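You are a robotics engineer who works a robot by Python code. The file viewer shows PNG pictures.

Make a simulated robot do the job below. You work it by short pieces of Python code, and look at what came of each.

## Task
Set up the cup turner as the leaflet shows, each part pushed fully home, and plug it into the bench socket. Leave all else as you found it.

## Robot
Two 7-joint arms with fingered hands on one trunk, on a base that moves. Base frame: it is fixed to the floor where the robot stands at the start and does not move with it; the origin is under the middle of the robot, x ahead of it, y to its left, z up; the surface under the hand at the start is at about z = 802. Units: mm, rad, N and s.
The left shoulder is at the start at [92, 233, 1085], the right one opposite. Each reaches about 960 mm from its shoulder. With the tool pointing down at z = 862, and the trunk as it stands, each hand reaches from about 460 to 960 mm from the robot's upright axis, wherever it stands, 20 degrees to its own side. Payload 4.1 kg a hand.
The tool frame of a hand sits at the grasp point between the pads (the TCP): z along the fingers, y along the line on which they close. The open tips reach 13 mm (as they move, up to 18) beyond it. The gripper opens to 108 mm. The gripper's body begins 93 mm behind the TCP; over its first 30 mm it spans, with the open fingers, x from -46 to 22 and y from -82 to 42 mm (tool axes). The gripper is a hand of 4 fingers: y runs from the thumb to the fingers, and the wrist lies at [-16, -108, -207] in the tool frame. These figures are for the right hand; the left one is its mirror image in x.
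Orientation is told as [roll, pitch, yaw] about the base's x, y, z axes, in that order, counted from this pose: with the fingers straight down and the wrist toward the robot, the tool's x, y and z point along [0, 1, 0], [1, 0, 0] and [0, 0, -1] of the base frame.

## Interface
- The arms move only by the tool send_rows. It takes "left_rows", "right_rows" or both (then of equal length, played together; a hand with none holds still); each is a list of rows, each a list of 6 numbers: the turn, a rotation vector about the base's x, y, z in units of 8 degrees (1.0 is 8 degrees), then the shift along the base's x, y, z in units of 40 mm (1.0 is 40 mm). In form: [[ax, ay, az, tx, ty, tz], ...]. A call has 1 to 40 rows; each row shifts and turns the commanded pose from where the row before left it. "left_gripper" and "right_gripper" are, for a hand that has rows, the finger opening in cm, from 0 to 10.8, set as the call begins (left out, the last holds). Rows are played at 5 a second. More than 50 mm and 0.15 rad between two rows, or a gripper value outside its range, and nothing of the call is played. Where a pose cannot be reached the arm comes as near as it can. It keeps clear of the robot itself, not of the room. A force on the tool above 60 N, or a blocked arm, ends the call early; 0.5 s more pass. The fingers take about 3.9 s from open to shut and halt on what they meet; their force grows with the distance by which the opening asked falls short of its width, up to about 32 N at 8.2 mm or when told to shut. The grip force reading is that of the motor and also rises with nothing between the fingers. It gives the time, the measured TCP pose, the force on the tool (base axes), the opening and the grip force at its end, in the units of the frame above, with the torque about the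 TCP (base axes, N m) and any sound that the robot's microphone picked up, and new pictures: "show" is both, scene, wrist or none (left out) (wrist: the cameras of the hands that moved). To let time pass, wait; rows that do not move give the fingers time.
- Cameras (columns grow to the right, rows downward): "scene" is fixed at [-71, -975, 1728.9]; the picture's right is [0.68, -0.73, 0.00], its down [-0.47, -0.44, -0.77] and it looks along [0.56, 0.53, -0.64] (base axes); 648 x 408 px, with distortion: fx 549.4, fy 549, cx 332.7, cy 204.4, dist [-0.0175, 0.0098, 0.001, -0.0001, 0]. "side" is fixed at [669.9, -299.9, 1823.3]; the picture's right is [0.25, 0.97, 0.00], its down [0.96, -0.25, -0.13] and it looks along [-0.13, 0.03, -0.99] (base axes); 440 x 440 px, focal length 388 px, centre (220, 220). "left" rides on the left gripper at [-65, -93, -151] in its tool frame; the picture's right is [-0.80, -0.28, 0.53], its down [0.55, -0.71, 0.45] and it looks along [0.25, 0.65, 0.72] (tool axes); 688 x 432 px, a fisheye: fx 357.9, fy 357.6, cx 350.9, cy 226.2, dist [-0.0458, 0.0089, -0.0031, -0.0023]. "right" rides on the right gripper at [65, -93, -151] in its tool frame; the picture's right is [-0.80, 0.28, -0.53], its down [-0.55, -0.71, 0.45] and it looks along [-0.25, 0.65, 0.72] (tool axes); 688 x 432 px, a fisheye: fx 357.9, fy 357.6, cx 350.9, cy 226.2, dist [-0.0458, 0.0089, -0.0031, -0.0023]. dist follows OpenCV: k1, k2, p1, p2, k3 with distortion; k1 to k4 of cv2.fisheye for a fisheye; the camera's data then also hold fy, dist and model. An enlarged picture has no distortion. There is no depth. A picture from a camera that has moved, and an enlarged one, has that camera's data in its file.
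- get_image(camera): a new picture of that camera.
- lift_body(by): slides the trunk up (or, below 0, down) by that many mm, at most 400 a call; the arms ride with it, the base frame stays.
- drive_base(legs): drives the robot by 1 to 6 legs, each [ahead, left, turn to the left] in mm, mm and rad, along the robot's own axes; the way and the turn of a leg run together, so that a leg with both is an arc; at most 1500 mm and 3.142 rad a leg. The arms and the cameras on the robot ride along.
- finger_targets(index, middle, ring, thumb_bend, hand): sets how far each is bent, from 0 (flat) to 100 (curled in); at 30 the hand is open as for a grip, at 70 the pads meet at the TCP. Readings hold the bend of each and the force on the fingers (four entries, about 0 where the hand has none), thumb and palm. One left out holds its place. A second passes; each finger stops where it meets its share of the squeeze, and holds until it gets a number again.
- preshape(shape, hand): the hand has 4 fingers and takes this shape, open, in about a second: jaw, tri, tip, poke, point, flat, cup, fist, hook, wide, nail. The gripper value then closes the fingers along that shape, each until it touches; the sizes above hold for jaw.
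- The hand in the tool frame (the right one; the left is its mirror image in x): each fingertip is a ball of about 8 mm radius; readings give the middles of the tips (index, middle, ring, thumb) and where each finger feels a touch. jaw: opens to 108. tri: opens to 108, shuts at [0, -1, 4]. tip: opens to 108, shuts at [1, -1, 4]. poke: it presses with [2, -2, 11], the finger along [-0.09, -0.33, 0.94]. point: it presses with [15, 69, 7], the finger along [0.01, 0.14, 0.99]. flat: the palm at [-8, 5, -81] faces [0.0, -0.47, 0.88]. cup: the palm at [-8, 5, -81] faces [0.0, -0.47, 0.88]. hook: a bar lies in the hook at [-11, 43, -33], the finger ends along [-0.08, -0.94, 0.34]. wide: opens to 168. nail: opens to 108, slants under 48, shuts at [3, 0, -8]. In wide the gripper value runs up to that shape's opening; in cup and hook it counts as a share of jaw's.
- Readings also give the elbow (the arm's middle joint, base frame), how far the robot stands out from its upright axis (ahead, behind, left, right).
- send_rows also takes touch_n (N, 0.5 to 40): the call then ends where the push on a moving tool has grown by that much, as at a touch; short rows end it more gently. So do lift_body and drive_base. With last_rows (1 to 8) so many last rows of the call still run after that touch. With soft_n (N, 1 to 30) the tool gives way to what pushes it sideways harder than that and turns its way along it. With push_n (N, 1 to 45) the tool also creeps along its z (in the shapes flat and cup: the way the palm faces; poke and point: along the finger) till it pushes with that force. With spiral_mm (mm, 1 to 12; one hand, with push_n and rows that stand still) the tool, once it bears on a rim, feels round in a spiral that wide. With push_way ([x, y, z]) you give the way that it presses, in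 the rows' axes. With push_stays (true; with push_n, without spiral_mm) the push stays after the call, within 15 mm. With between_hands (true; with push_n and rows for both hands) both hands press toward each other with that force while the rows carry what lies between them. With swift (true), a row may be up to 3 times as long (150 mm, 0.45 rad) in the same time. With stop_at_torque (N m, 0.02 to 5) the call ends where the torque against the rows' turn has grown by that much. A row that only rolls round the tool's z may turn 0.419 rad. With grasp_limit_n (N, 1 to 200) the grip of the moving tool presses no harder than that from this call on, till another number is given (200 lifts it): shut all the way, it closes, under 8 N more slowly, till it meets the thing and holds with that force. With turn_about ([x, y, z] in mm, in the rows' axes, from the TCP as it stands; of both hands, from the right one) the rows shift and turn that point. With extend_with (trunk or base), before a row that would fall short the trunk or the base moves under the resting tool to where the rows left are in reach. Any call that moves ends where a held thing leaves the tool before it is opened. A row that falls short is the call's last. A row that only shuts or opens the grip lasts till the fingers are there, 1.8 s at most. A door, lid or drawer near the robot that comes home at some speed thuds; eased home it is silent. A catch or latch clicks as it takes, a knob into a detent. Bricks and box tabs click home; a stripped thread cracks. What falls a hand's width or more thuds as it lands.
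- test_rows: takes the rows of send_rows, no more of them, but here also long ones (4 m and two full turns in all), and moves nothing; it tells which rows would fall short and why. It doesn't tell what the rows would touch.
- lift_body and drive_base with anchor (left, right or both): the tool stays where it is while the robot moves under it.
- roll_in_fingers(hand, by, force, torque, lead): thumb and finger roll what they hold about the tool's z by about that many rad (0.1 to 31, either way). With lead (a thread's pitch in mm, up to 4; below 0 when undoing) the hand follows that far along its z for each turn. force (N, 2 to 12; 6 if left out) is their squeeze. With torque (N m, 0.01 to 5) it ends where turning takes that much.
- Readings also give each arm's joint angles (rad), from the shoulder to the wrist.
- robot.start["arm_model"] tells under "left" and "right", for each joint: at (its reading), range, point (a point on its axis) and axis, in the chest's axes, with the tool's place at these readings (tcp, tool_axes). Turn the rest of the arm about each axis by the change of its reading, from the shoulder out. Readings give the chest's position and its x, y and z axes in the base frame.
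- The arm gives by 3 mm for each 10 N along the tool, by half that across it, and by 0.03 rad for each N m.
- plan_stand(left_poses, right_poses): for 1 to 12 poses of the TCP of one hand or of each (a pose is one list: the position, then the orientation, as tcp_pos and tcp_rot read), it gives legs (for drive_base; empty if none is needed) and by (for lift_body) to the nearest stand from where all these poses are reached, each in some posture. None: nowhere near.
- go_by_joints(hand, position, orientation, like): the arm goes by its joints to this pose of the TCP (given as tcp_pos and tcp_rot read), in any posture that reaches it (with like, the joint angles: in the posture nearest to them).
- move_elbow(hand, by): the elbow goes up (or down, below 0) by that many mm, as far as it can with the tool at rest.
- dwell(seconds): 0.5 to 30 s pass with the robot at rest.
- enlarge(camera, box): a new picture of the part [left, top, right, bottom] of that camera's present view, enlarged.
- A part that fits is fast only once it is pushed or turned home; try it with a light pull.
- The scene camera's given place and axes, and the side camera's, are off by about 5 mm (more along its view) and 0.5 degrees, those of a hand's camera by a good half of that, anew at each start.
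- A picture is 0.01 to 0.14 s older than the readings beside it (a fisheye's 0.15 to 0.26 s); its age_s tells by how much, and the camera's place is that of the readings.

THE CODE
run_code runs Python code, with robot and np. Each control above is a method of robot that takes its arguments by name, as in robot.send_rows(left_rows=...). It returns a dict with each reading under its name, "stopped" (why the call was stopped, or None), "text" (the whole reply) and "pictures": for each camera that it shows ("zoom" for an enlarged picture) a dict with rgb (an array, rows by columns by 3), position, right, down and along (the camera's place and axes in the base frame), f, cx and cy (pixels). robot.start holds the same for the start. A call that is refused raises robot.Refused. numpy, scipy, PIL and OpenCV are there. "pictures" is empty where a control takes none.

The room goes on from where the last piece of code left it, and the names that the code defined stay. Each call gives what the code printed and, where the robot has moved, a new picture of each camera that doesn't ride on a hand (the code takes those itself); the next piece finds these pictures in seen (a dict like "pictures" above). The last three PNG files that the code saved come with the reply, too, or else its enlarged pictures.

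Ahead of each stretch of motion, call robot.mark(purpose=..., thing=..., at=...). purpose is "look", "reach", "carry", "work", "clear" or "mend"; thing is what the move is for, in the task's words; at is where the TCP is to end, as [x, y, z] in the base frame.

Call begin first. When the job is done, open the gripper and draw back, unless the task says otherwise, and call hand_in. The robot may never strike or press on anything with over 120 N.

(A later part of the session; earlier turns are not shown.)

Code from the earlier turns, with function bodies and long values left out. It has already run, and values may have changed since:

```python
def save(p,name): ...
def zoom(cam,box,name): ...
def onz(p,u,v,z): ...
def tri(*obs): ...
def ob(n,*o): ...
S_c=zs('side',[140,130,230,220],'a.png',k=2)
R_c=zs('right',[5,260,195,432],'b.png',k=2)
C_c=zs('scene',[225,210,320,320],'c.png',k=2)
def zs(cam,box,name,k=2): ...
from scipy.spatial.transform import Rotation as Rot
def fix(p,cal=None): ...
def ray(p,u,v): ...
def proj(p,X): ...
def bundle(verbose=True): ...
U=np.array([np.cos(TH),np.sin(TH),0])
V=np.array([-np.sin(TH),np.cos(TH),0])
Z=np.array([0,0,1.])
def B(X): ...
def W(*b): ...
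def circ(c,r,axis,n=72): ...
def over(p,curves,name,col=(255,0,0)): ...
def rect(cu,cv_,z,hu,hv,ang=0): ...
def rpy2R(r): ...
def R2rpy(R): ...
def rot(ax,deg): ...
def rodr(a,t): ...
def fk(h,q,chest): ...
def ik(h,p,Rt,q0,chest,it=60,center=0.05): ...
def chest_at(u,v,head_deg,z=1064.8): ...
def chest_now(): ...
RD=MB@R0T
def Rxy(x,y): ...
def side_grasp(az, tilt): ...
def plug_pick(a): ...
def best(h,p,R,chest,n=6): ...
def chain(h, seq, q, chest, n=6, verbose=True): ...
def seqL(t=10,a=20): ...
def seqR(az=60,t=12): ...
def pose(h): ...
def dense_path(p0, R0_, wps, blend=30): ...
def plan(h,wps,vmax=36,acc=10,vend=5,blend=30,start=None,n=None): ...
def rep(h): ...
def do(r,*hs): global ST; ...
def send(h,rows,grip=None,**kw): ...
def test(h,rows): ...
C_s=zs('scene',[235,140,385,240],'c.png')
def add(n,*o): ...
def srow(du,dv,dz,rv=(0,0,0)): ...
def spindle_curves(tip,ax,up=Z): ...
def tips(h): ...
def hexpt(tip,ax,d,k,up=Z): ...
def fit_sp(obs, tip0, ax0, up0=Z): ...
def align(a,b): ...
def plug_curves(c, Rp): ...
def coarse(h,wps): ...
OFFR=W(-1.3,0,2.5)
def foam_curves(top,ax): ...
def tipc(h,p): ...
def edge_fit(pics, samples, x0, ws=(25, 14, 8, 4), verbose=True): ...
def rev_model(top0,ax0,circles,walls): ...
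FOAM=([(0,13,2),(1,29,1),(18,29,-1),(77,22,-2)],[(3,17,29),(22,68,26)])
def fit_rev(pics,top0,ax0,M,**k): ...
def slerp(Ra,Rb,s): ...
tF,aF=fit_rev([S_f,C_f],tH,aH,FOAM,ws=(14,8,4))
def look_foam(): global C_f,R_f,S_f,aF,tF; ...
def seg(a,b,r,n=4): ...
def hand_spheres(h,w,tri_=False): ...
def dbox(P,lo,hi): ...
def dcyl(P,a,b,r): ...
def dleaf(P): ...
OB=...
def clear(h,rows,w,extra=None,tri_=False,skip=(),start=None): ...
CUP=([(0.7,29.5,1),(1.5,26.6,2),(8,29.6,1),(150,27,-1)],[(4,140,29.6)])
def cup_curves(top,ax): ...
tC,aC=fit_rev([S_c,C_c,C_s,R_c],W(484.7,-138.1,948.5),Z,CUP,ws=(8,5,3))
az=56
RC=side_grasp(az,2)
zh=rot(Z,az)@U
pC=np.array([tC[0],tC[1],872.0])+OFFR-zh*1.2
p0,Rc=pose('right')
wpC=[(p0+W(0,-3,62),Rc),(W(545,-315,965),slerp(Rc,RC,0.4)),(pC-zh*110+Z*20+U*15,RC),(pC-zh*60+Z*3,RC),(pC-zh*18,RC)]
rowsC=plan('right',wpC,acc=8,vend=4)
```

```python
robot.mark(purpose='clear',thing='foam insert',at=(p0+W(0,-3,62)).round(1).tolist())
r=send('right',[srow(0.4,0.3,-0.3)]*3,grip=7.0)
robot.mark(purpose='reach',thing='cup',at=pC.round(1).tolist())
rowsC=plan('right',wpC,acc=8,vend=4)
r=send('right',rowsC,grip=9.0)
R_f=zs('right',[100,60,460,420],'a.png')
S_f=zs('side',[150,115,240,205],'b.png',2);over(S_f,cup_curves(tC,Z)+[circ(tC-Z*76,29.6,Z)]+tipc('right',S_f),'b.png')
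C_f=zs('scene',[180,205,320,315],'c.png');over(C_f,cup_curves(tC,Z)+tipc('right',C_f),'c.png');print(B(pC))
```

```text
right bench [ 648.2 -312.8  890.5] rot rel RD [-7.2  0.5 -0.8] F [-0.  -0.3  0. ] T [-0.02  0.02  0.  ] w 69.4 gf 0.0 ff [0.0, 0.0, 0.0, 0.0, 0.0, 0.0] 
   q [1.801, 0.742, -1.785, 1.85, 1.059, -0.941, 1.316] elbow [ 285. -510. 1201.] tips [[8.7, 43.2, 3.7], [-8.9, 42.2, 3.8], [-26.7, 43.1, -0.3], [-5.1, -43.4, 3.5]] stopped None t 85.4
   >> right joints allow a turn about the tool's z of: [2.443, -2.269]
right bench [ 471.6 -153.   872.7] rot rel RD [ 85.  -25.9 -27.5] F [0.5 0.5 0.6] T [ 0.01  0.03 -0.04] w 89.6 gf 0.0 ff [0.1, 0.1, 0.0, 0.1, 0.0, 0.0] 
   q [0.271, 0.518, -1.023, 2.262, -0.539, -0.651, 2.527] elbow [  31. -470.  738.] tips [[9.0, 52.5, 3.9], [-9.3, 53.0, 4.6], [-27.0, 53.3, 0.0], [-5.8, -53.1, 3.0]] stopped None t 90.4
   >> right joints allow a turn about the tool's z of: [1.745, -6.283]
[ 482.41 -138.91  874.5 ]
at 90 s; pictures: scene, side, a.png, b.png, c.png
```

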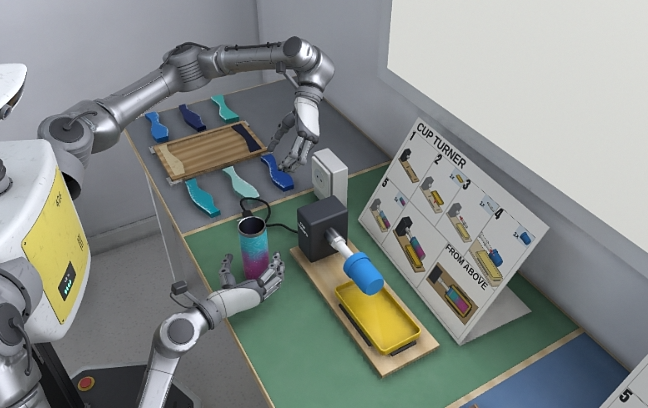

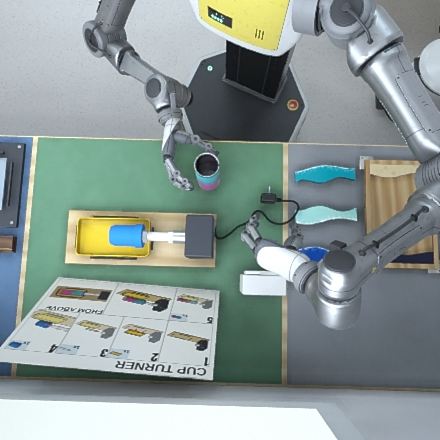

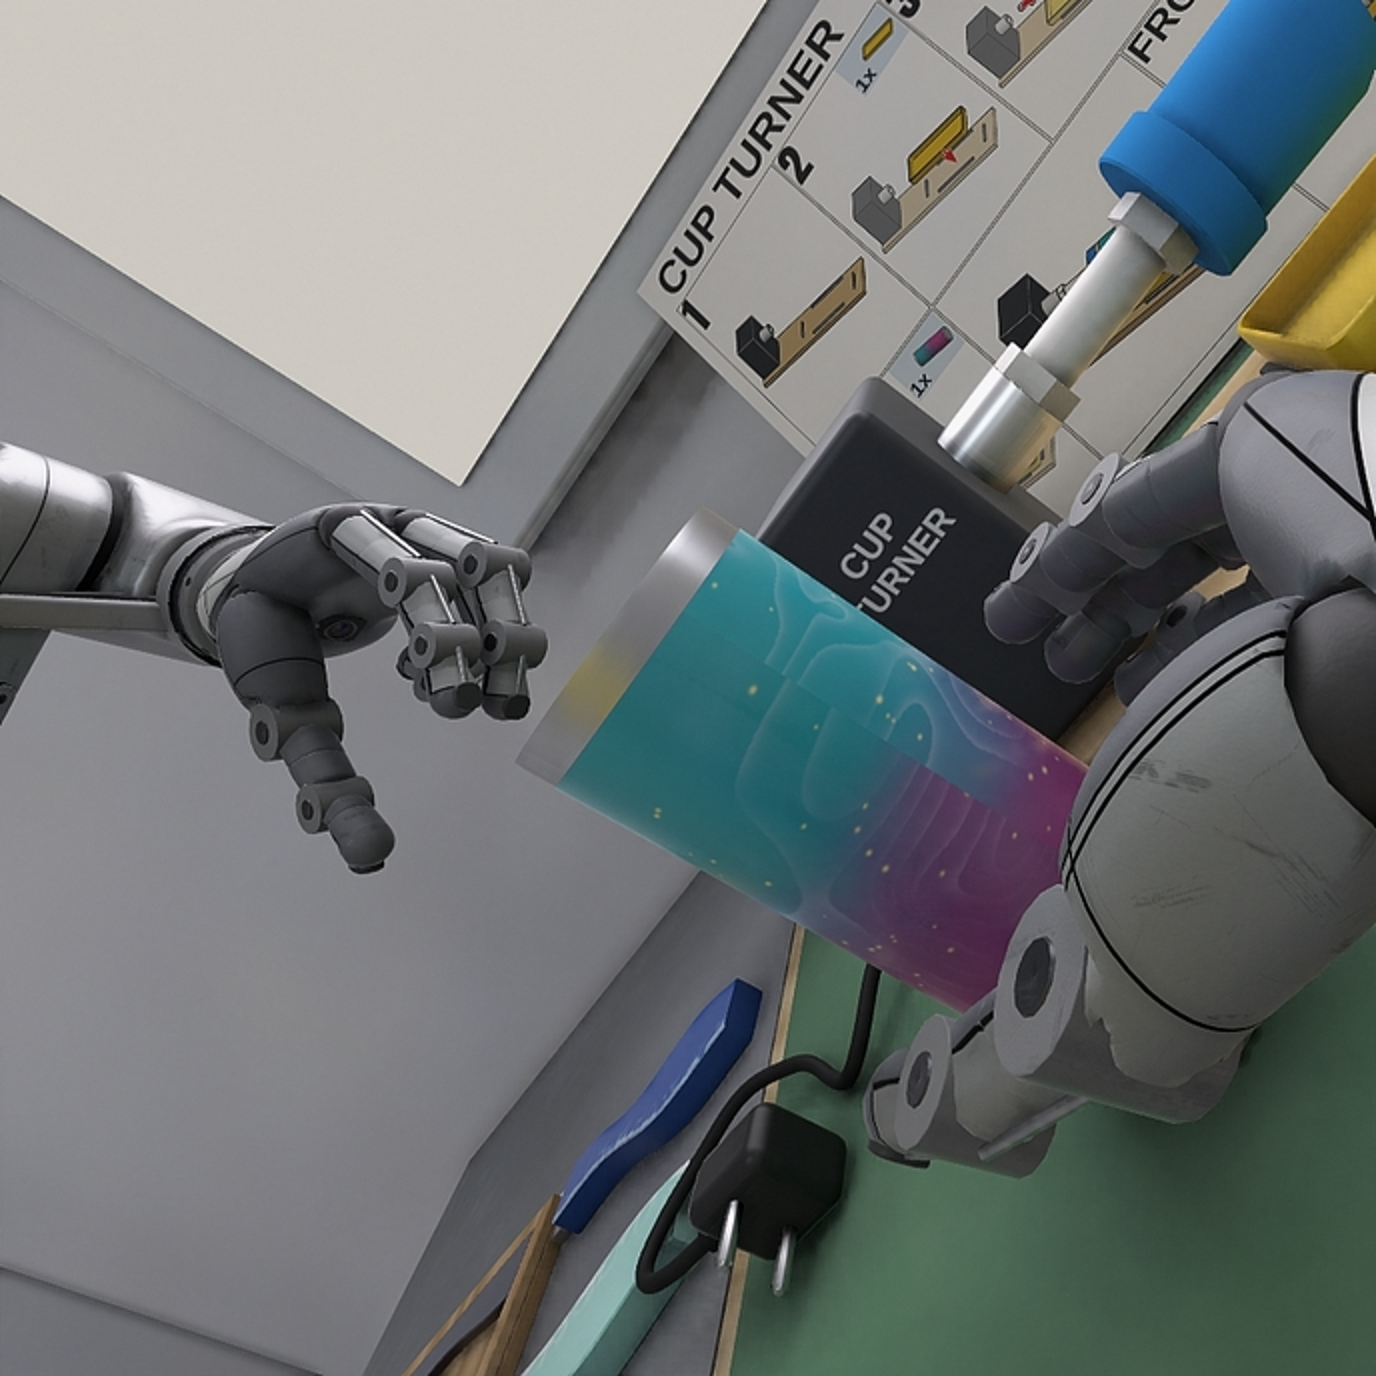

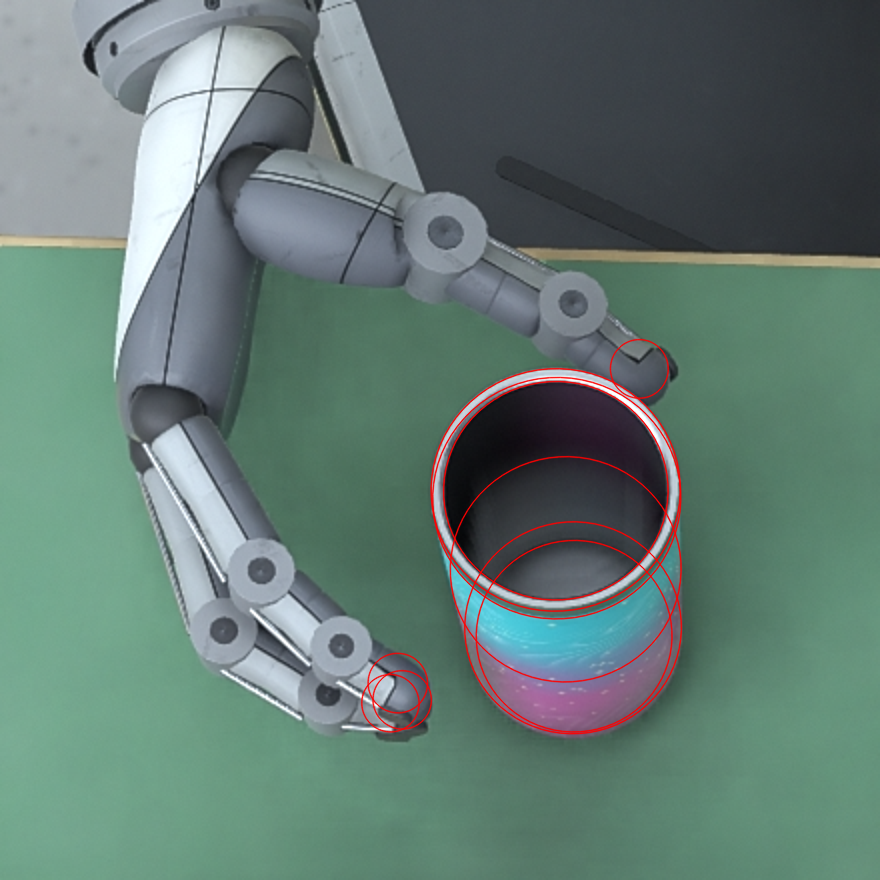

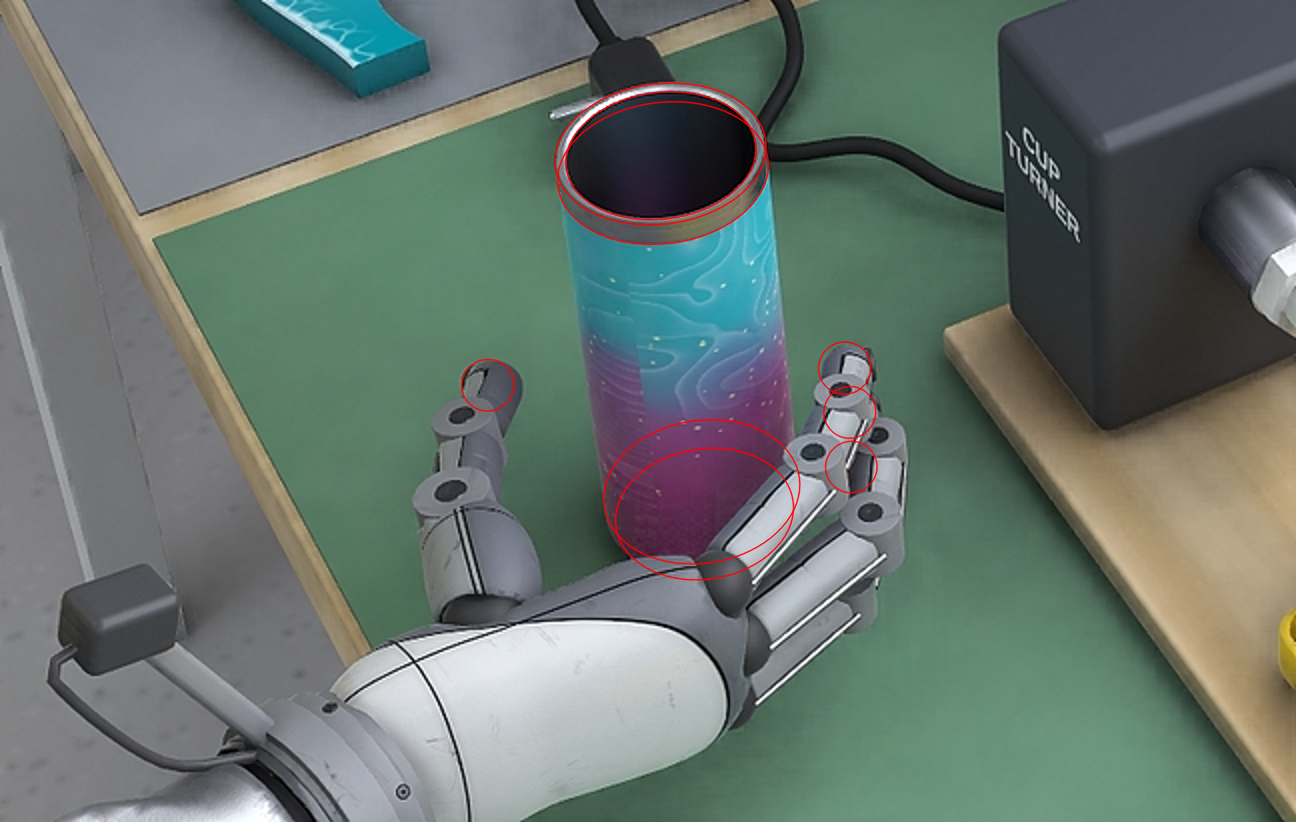

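```python
r=send('right',plan('right',[(pC-Z*1.5,RC)],vmax=8,acc=5,vend=3),grip=7.6,touch_n=4)
r=send('right',[[0]*6]*5,grip=3.8,grasp_limit_n=18)
R_f=zs('right',[130,100,430,400],'a.png')
S_f=zs('side',[150,115,240,205],'b.png',2)
C_f=zs('scene',[180,205,320,315],'c.png')
tC2,aC=fit_rev([S_f,C_f],tC,Z,CUP,ws=(20,12,6,3))
tH,aH=fit_rev([R_f],tC2+W(2.4,1.7,2.7),aC,CUP)
over(R_f,cup_curves(tH,aH),'a.png');over(S_f,cup_curves(tC2,aC),'b.png');over(C_f,cup_curves(tC2,aC),'c.png')
S_g=zs('side',[90,195,180,285],'d.jpg',2);C_g=zs('scene',[315,230,425,300],'d.jpg')
tF,aF=fit_rev([S_g,C_g],tF,aF,FOAM,ws=(8,4,3))
p0,Rc=pose('right'); ax_t=Rc.T@aC; top_t=Rc.T@(tC2+OFFR-p0); axH_t=Rc.T@aH; topH_t=Rc.T@(tH-p0); print(ax_t,top_t,axH_t,topH_t)
RCI=align(RD@ax_t,V)@RD
FEND=tF-aF*77
pI=FEND+OFFR+Z*0.7-V*12-RCI@top_t; print(B(pI))
wp=[(p0+Z*45-zh*10,Rc),(W(530,-340,955),slerp(Rc,RCI,0.5)),(pI+W(-20,-22,22),RCI),(pI,RCI)]
rows=plan('right',wp,vmax=32,acc=8,vend=4,blend=25); r=test('right',rows)
cupS=np.array(seg(top_t-ax_t*15,top_t-ax_t*135,33,7))
clear('right',rows,60,cupS,skip=('cup',))
```

```text
right bench [ 482.2 -138.4  874.8] rot rel RD [ 85.3 -25.9 -26.7] F [-0.7 -0.   0.5] T [-0.02 -0.02  0.  ] w 77.2 gf 0.0 ff [0.0, 0.0, 0.0, 0.1, 0.1, 0.0] 
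   q [0.288, 0.471, -1.028, 2.224, -0.541, -0.646, 2.515] elbow [  46. -456.  732.] tips [[8.7, 44.8, 5.3], [-10.4, 44.6, 3.9], [-27.6, 46.1, -0.2], [-5.4, -44.8, 2.8]] stopped None t 91.8
   >> right joints allow a turn about the tool's z of: [1.745, -6.283]
right bench [ 482.3 -139.3  874.4] rot rel RD [ 85.3 -25.9 -26.7] F [-0.5  0.1  0.4] T [-0.01  0.01  0.02] w 50.5 gf 18.1 ff [9.1, 6.0, 2.1, 0.0, 17.7, 0.1] 
   q [0.288, 0.471, -1.028, 2.225, -0.539, -0.648, 2.513] elbow [  46. -456.  732.] tips [[8.5, 32.1, 3.3], [-9.2, 34.1, 3.8], [-28.0, 34.2, 0.2], [-2.3, -36.4, 2.6]] stopped None t 94.1
   >> left_mean force: [0.01, -0.11, -0.09] | right_mean force: [-0.02, 0.41, 0.09] | right_touch: [[9.8, 27.8, 5.1], [-9.4, 28.0, 4.6], [-27.6, 27.8, -0.1], [-3.3, -29.7, 2.5]] | right joints allow a turn about the tool's z of: [1.745, -6.283]
inliers 514 of 625
fit [ 484.   -138.38  948.93] [-0.09 -0.49 57.3 ]
inliers 111 of 130
fit [ 487.86 -135.46  950.6 ] [ 0.8  -0.39 57.29]
inliers 349 of 387
fit [ 648.1  -287.81  886.44] [-0.38 57.29  0.91]
[ 1.    0.   -0.04] [77.02 -0.18 -1.58] [ 1.    0.02 -0.03] [76.36  2.5   3.73]
[ 647.75 -453.81  889.99]
22 every row is in reach
right fingertips at the last pose, as now bent (base frame): [[530.0, -617.0, 886.0], [526.0, -634.0, 887.0], [521.0, -652.0, 892.0], [461.0, -609.0, 888.0]]
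22 {'table': (-16, 0, [-58, -1, 4]), 'board': (42, 21, [62, 0, -1]), 'tray': (24, 21, [62, 0, -1]), 'foam': (-6, 21, [62, 0, -1])}
at 94 s; pictures: scene, side, a.png, b.png, c.png
```

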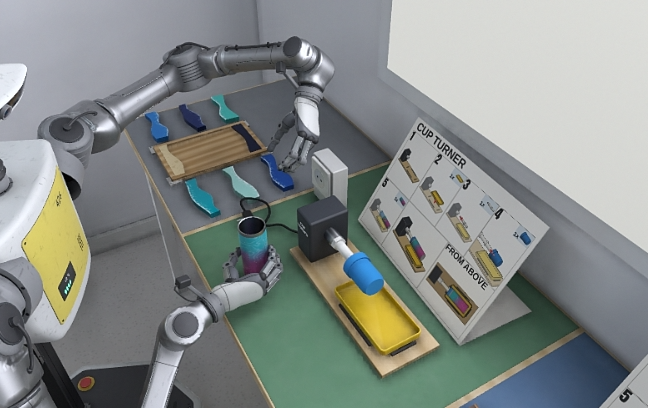

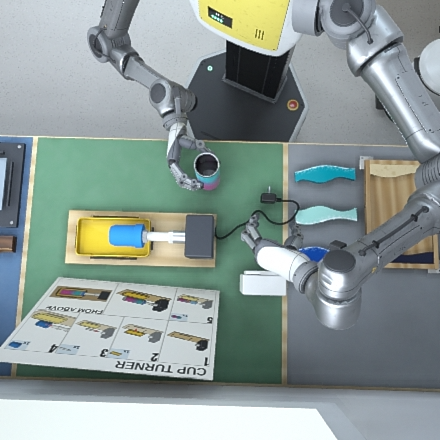

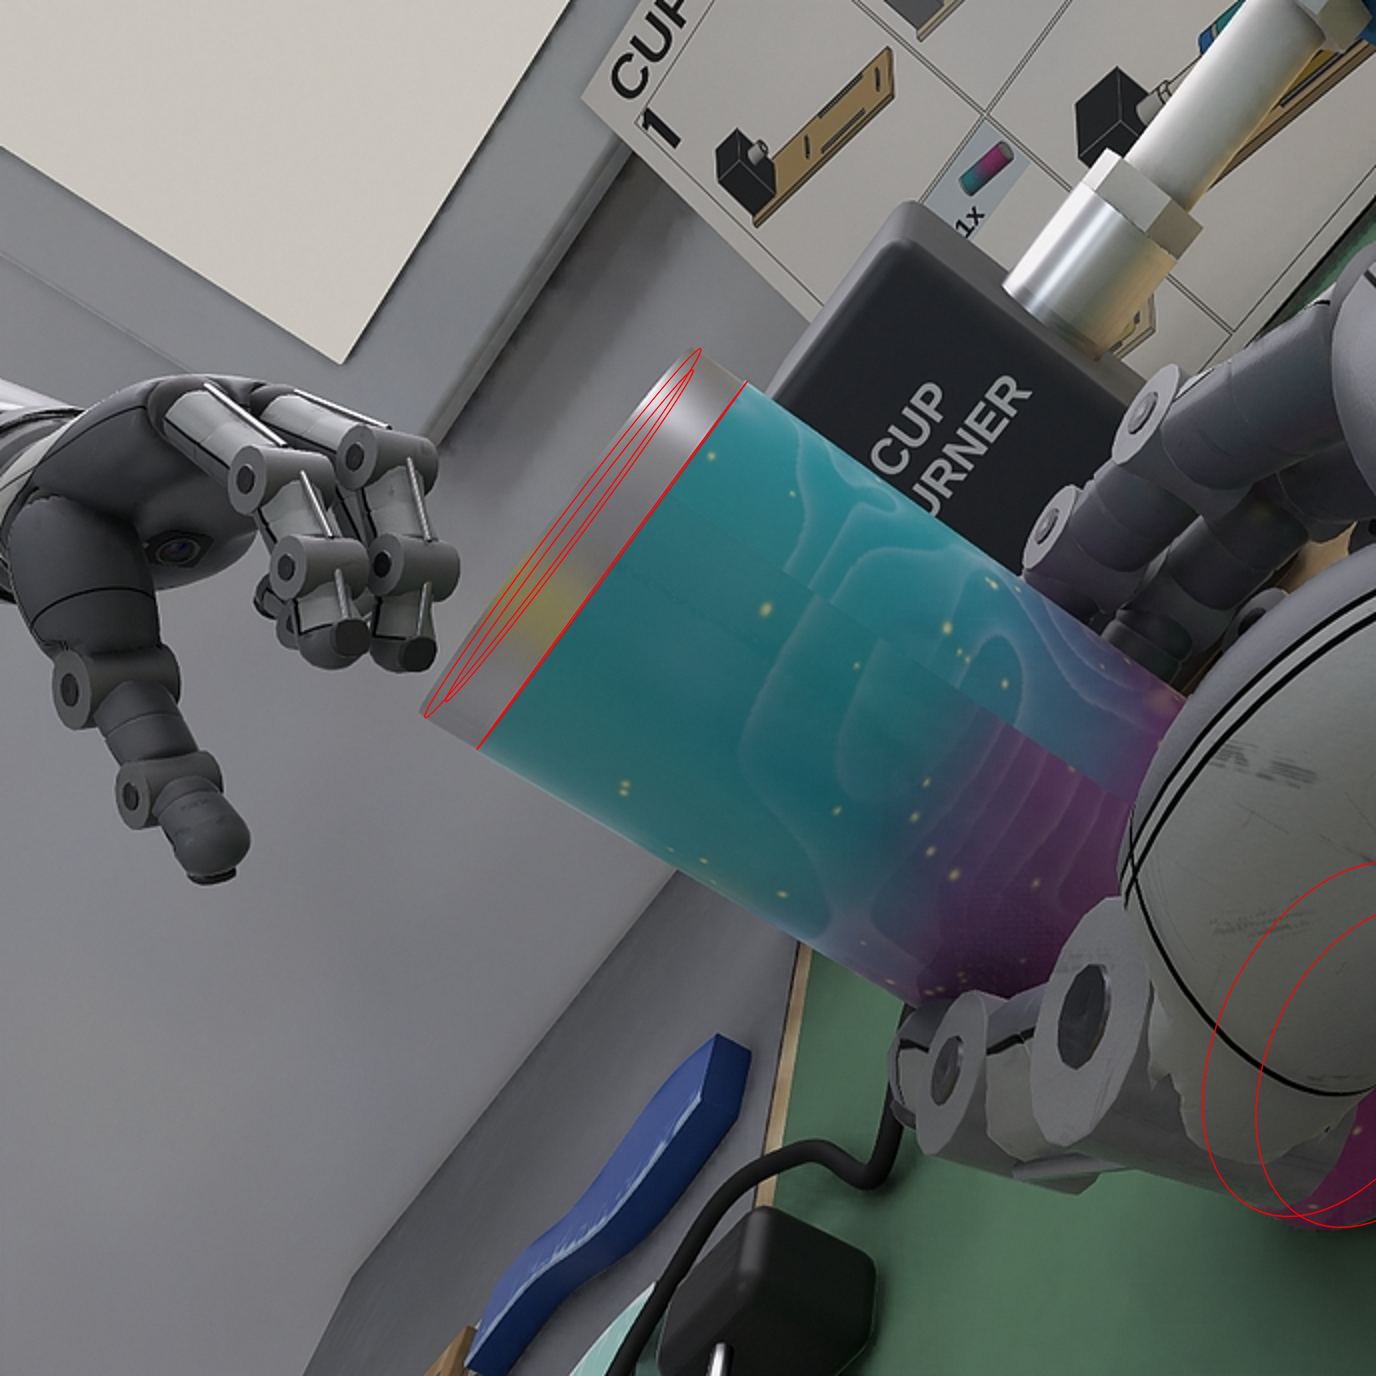

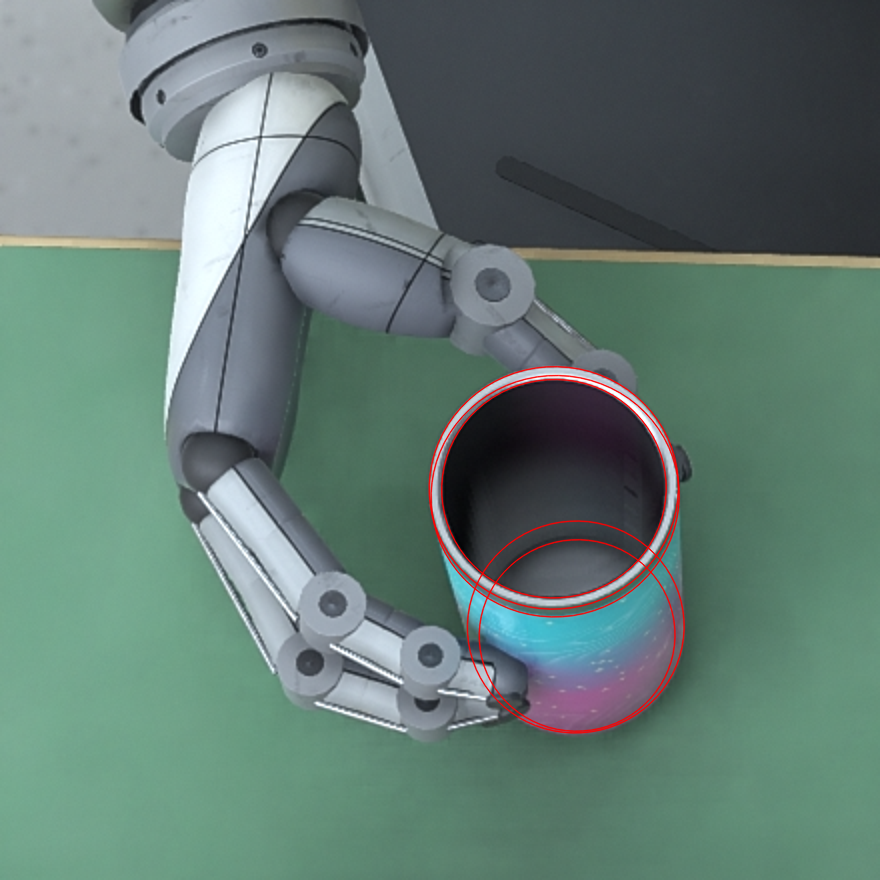

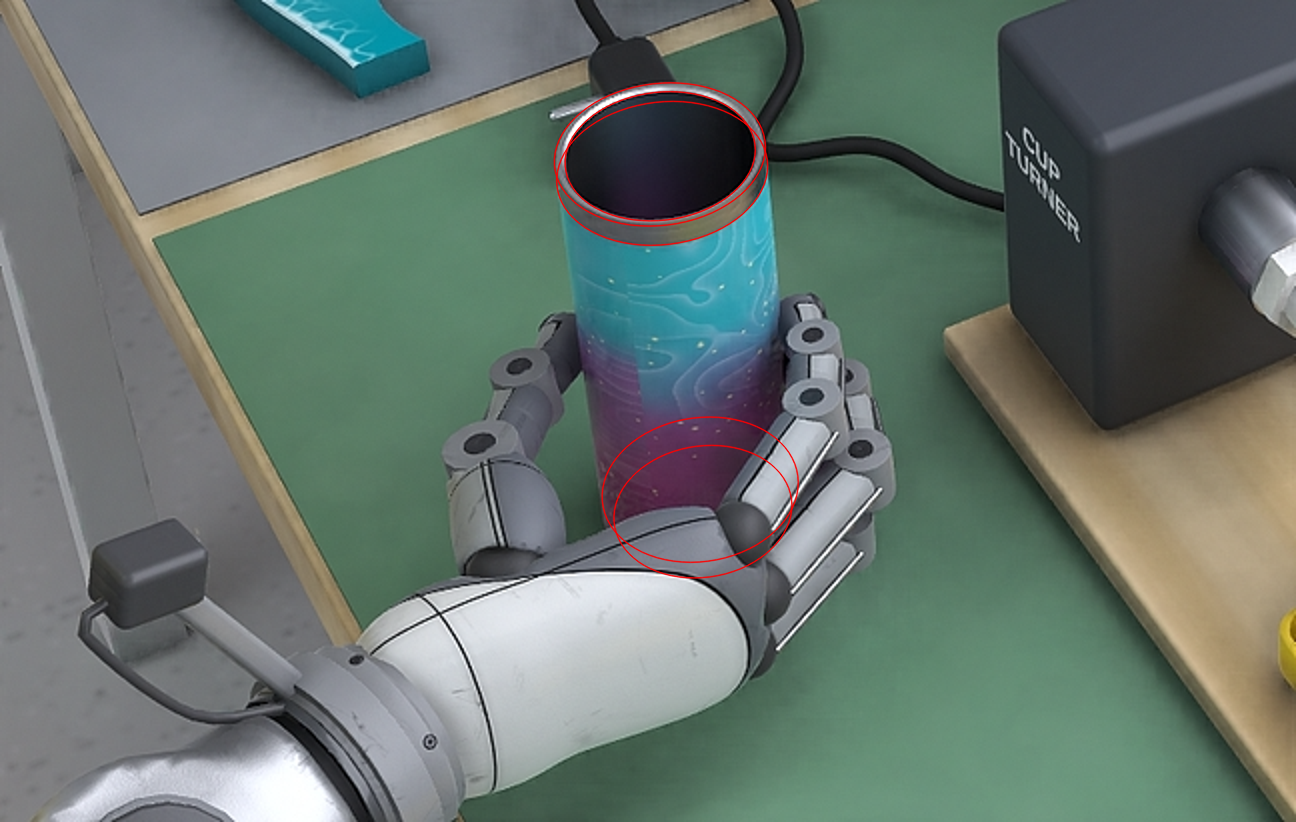

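```python
cupP=np.vstack([np.hstack([circ(top_t-ax_t*d,29.6,ax_t,24),np.zeros((25,1))]) for d in(0,25,50,75,100,125,150)])
clear('right',rows[:18],60,cupP,skip=('cup','table')); clear('right',rows,60,cupP,skip=('cup','table'))
def minclear(h,rows,S,names):
    p,R=pose(h);m=1e9
    for rw in rows:
        for _ in range(3):
            R=Rot.from_rotvec(np.array(rw[:3])*np.radians(8)/3).as_matrix()@R; p=p+np.array(rw[3:])*40/3
            P=B(p+S[:,:3]@R.T); m=min([m]+[(OB[n](P)-S[:,3]).min() for n in names])
    return m
assert minclear('right',rows,cupP,['foam','motor','tray','spindle'])>10
robot.mark(purpose='carry',thing='cup',at=pI.round(1).tolist())
r=send('right',rows)
p0,Rc=pose('right')
R_f=zs('right',[130,100,430,400],'a.png')
S_f=zs('side',[60,190,160,290],'b.png',3)
C_f=zs('scene',[335,250,475,360],'c.png')
tH,aH=fit_rev([R_f],p0+Rc@topH_t,Rc@axH_t,CUP,ws=(30,18,10,5))
tC2,aC=fit_rev([S_f,C_f],tH,aH,CUP,ws=(22,14,8,4))
fc=foam_curves(tF,aF)
over(R_f,cup_curves(tH,aH)+fc,'a.png');over(S_f,cup_curves(tC2,aC)+fc,'b.png');over(C_f,cup_curves(tC2,aC)+fc,'c.png');print(B(FEND))
```

```text
18 {'foam': (2, 16, [78, 15, 24])}
22 {'tray': (28, 21, [78, 0, 28]), 'foam': (2, 16, [78, 15, 24])}
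Traceback (most recent call last):
  File "code61", line 10, in <module>
    assert minclear('right',rows,cupP,['foam','motor','tray','spindle'])>10
           ^^^^^^^^^^^^^^^^^^^^^^^^^^^^^^^^^^^^^^^^^^^^^^^^^^^^^^^^^^^^^^^^
AssertionError
at 94 s; pictures: none, as the robot has not moved
```

```python
p0,Rc=pose('right')
wp=[(p0+Z*45-zh*10,Rc),(W(525,-370,955),slerp(Rc,RCI,0.5)),(pI+W(-14,-38,22),RCI),(pI,RCI)]
rows=plan('right',wp,vmax=32,acc=8,vend=4,blend=25); r=test('right',rows)
clear('right',rows,60,cupP,skip=('cup','table'))
assert minclear('right',rows,cupP,['foam','motor','tray','spindle'])>10 and 'every row' in r['text']
robot.mark(purpose='carry',thing='cup',at=pI.round(1).tolist())
r=send('right',rows)
p0,Rc=pose('right')
R_f=zs('right',[130,100,430,400],'a.png')
S_f=zs('side',[60,190,160,290],'b.png',3)
C_f=zs('scene',[335,250,475,360],'c.png')
tH,aH=fit_rev([R_f],p0+Rc@topH_t,Rc@axH_t,CUP,ws=(30,18,10,5))
tC2,aC=fit_rev([S_f,C_f],tH,aH,CUP,ws=(22,14,8,4))
fc=foam_curves(tF,aF)
over(R_f,cup_curves(tH,aH)+fc,'a.png');over(S_f,cup_curves(tC2,aC)+fc,'b.png');over(C_f,cup_curves(tC2,aC)+fc,'c.png');print(B(FEND))
```

```text
22 every row is in reach
right fingertips at the last pose, as now bent (base frame): [[530.0, -616.0, 887.0], [526.0, -634.0, 887.0], [521.0, -652.0, 892.0], [460.0, -609.0, 888.0]]
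22 {'tray': (28, 21, [78, 0, 28]), 'foam': (12, 21, [76, -16, -27])}
right bench [ 647.  -453.9  890.3] rot rel RD [-2.1 -0.1  0.2] F [ 0.   1.  -1.3] T [-0.01 -0.03 -0.01] w 50.3 gf 18.3 ff [9.3, 6.0, 2.0, 0.0, 17.3, 0.0] 
   q [1.778, 0.951, -1.878, 1.74, 1.244, -0.654, 0.983] elbow [ 223. -566. 1205.] tips [[8.5, 32.1, 3.3], [-10.2, 33.5, 3.8], [-27.0, 34.2, 0.6], [-2.9, -34.8, 3.4]] stopped None t 99.0
   >> right_touch: [[8.8, 28.0, 5.6], [-10.3, 28.1, 4.5], [-26.7, 27.7, 0.1], [-3.2, -30.0, 2.9]] | right joints allow a turn about the tool's z of: [2.443, -1.571]
inliers 100 of 138
fit [ 649.95 -377.25  883.19] [ 0.92 57.28 -1.05]
inliers 321 of 406
fit [ 649.52 -376.41  886.95] [ 0.21 57.3   0.36]
[ 648.61 -364.8   885.23]
at 99 s; pictures: scene, side, a.png, b.png, c.png
```

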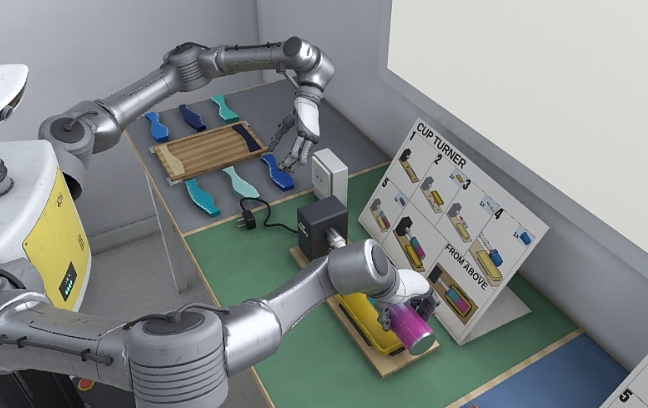

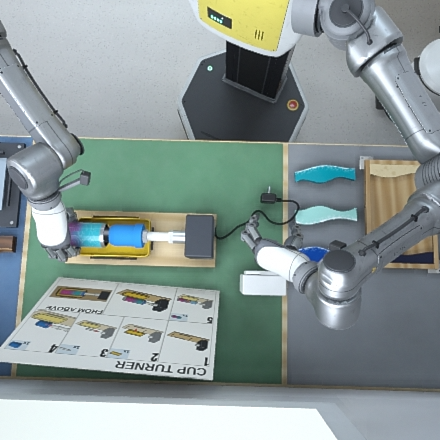

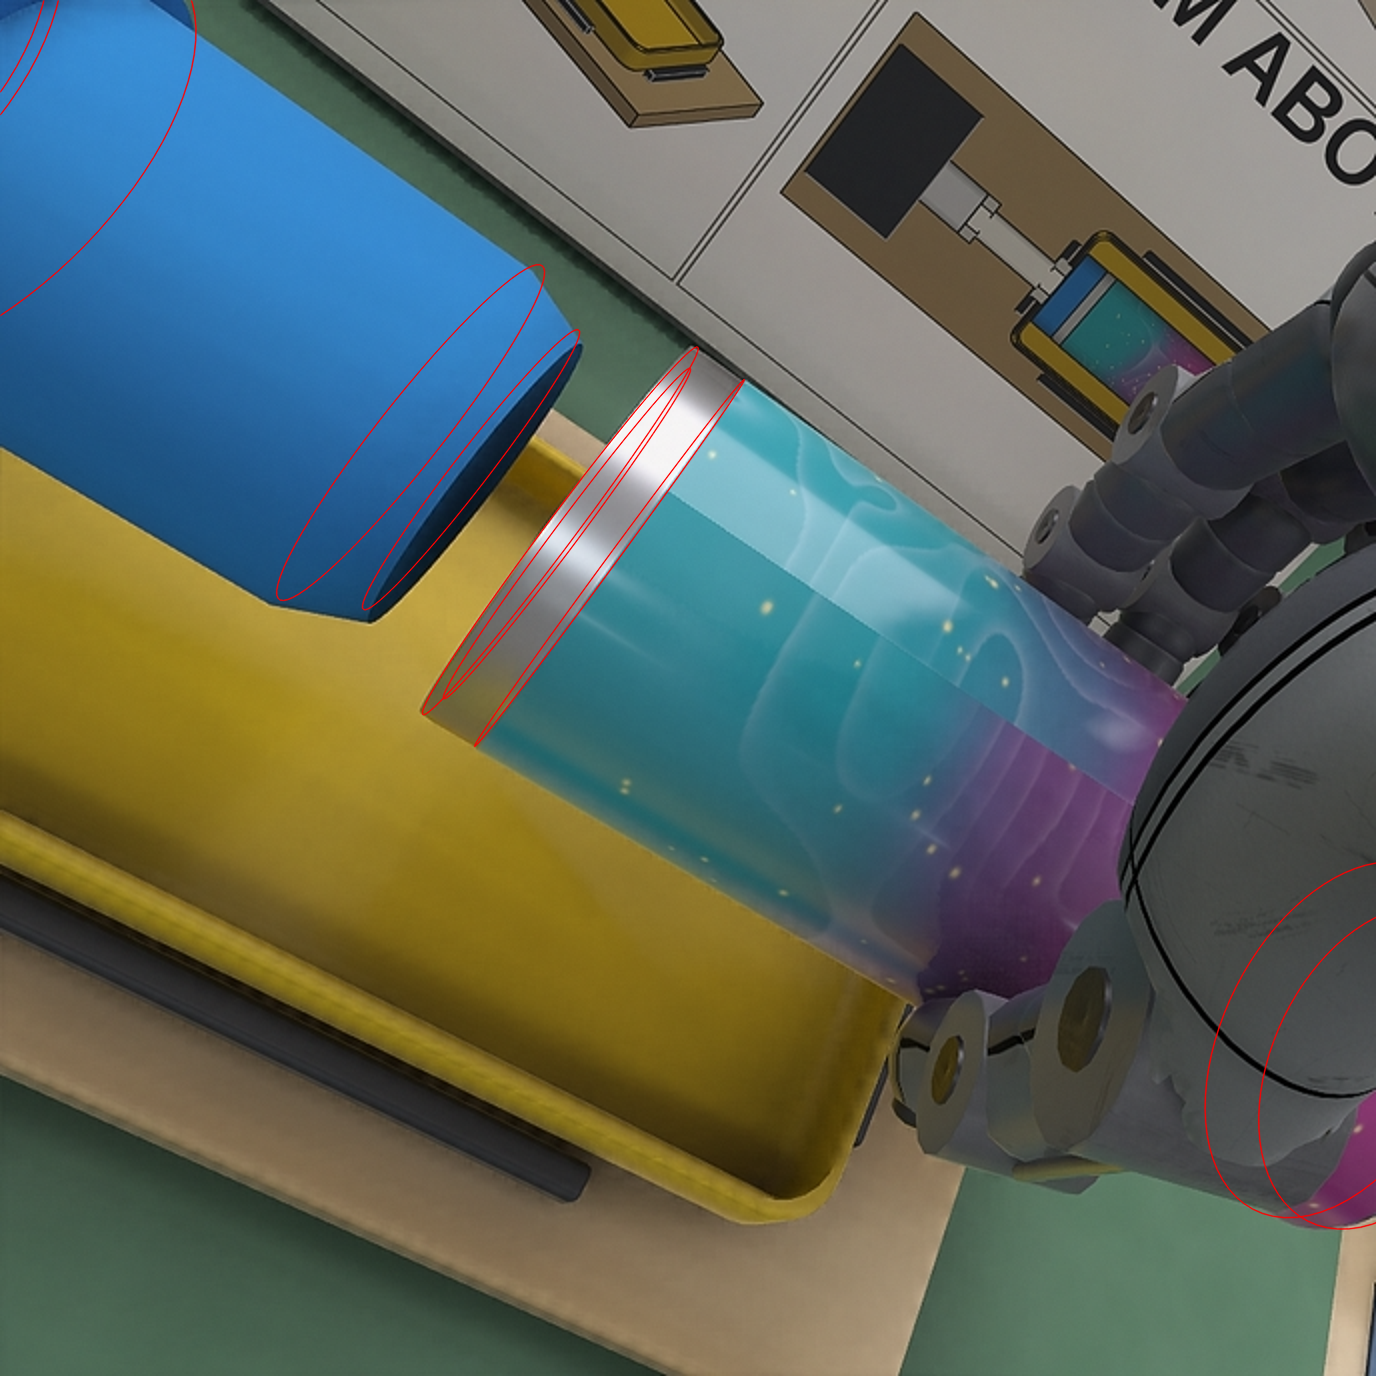

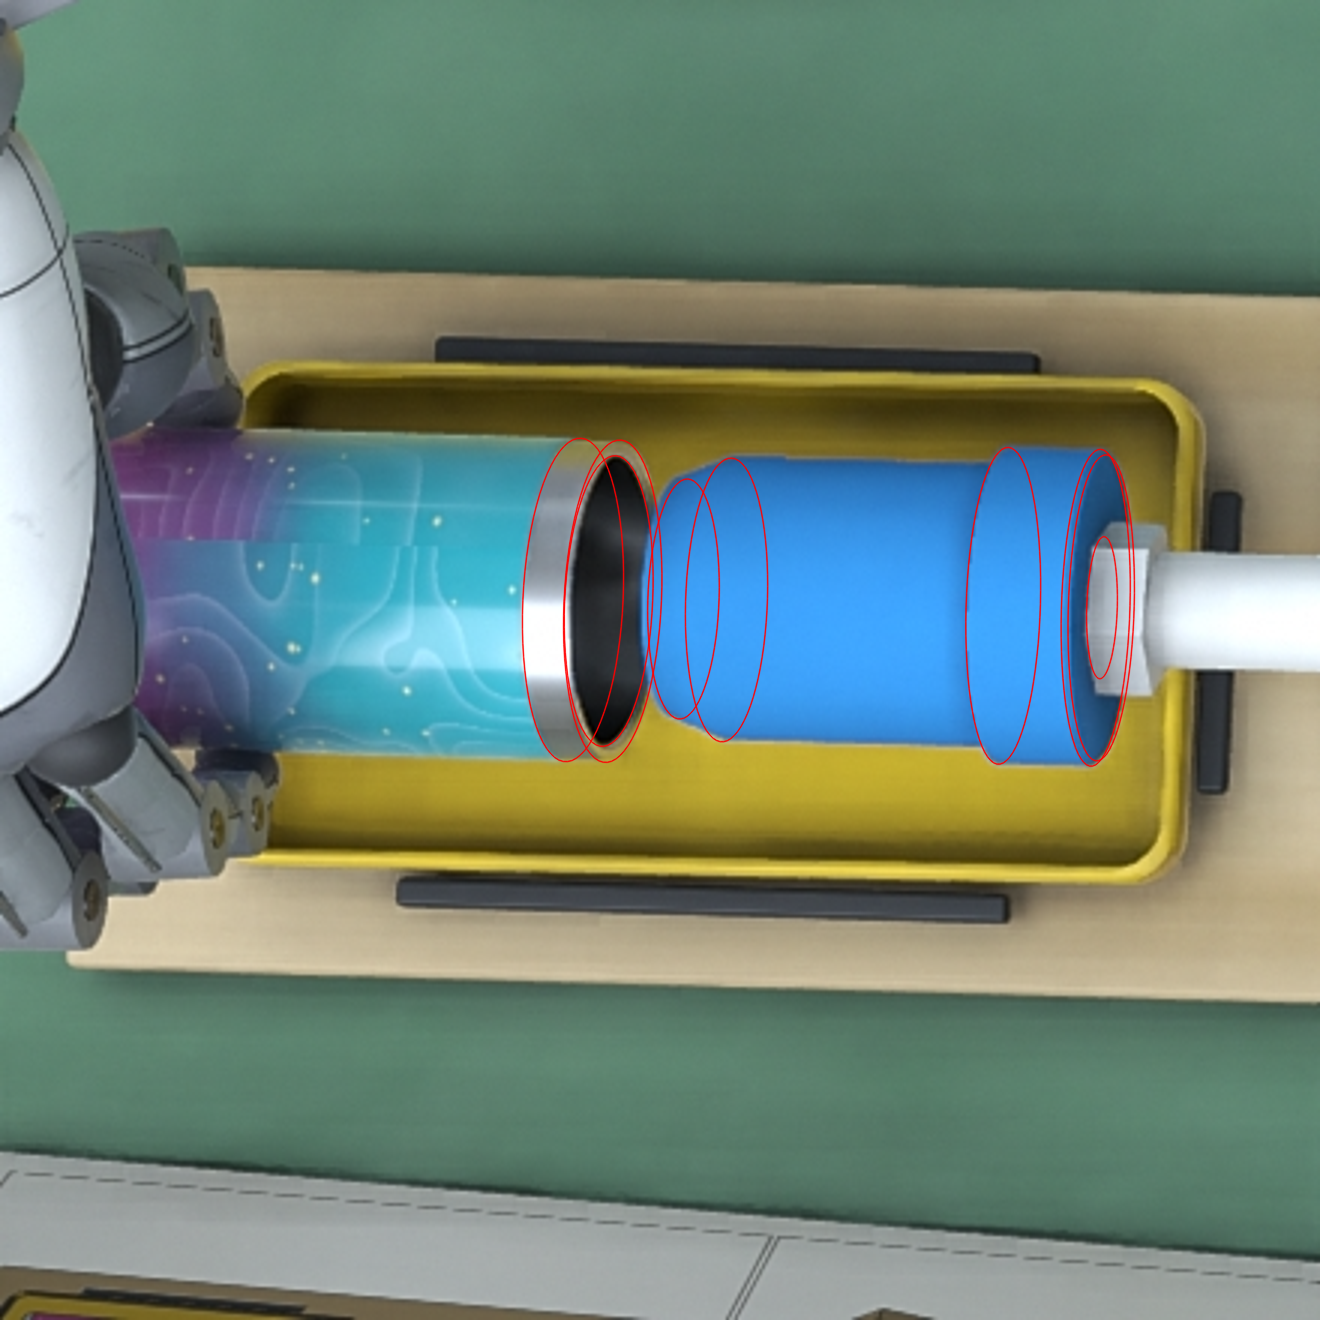

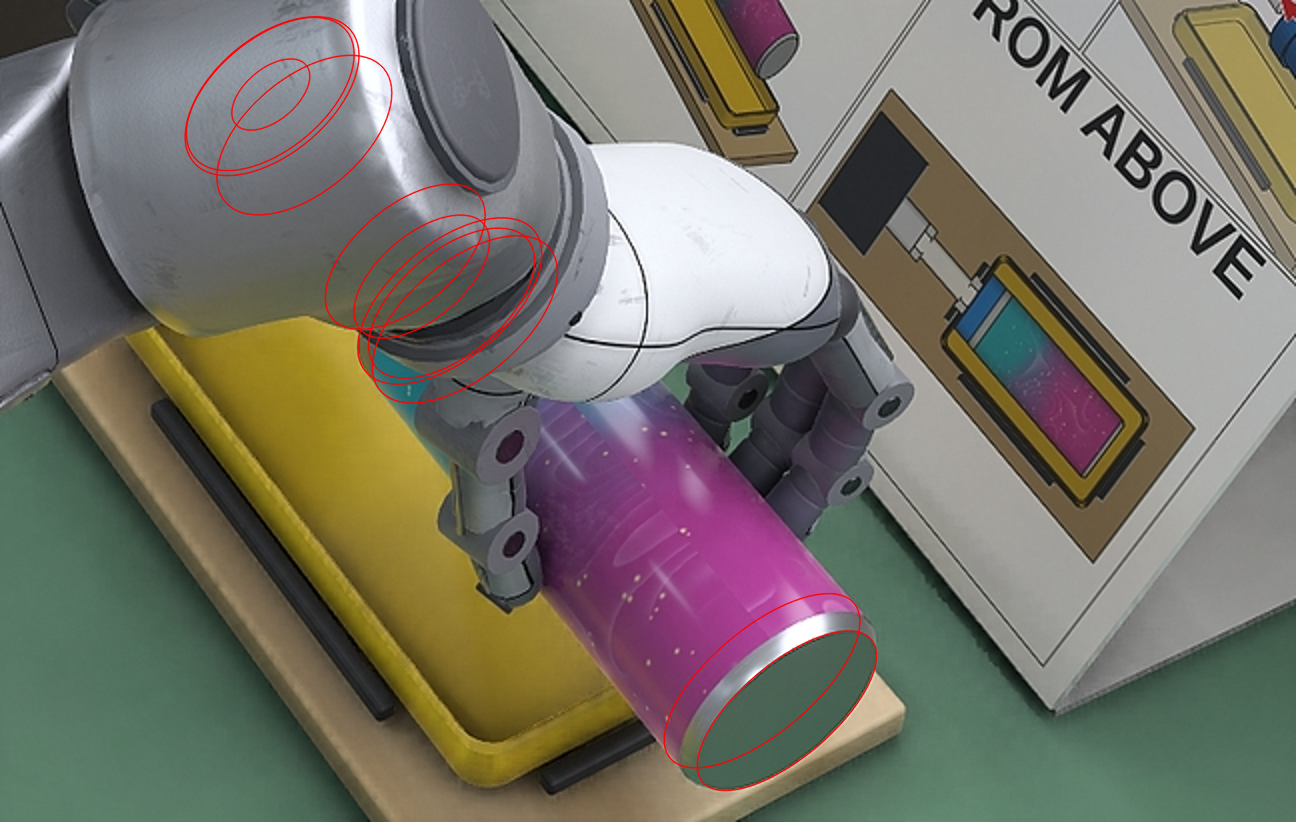

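```python
p0,Rc=pose('right'); top_w=Rc.T@(tC2-p0);ax_w=Rc.T@aC
pHome=p0+W(-0.7,70.6,-0.2)
robot.mark(purpose='work',thing='cup',at=pHome.round(1).tolist())
rows=[srow(-0.35,3,-0.1),srow(-0.35,4,-0.1),srow(0,4,0)]+[srow(0,2.5,0)]*5+[srow(0,4,0)]*9+[srow(0,2.5,0)]*2
r=send('right',rows,touch_n=8)
def look_cup():
    global R_f,S_f,C_f,tC2,aC
    p,R=pose('right'); print('to go',(pHome-p)@V)
    t0=p+R@top_w; a0=R@ax_w
    R_f=zs('right',[110,80,410,380],'a.png')
    S_f=zs('side',[80,190,180,290],'b.png',2)
    C_f=zs('scene',[325,245,455,335],'c.png')
    tC2,aC=fit_rev([S_f,C_f],t0,a0,CUP,ws=(18,10,6,4))
    hm=cup_curves(W(648.1,-305.8,886.5),V)
    over(S_f,hm,'b.png');over(C_f,hm,'c.png')
look_cup()
```

```text
right bench [ 647.9 -389.9  890.3] rot rel RD [-2.1 -0.1  0.3] F [ 0.3  0.8 -1.3] T [ 0.02 -0.   -0.04] w 49.6 gf 17.6 ff [9.2, 6.1, 2.0, 0.1, 17.4, 0.0] 
   q [1.791, 0.885, -1.852, 1.812, 1.141, -0.728, 1.161] elbow [ 244. -549. 1207.] tips [[8.5, 32.1, 3.3], [-10.4, 33.1, 4.6], [-28.0, 34.3, 0.6], [-3.3, -35.9, 2.9]] stopped None t 103.3
   >> right_touch: [[8.8, 28.2, 4.3], [-9.9, 28.1, 5.2], [-27.0, 27.1, 0.7], [-3.3, -29.9, 3.0]] | right joints allow a turn about the tool's z of: [2.618, -0.349]
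to go 6.613510909912751
inliers 318 of 425
fit [ 648.68 -312.52  887.09] [ 0.01 57.3   0.57]
at 103 s; pictures: scene, side, a.png, b.png, c.png
```

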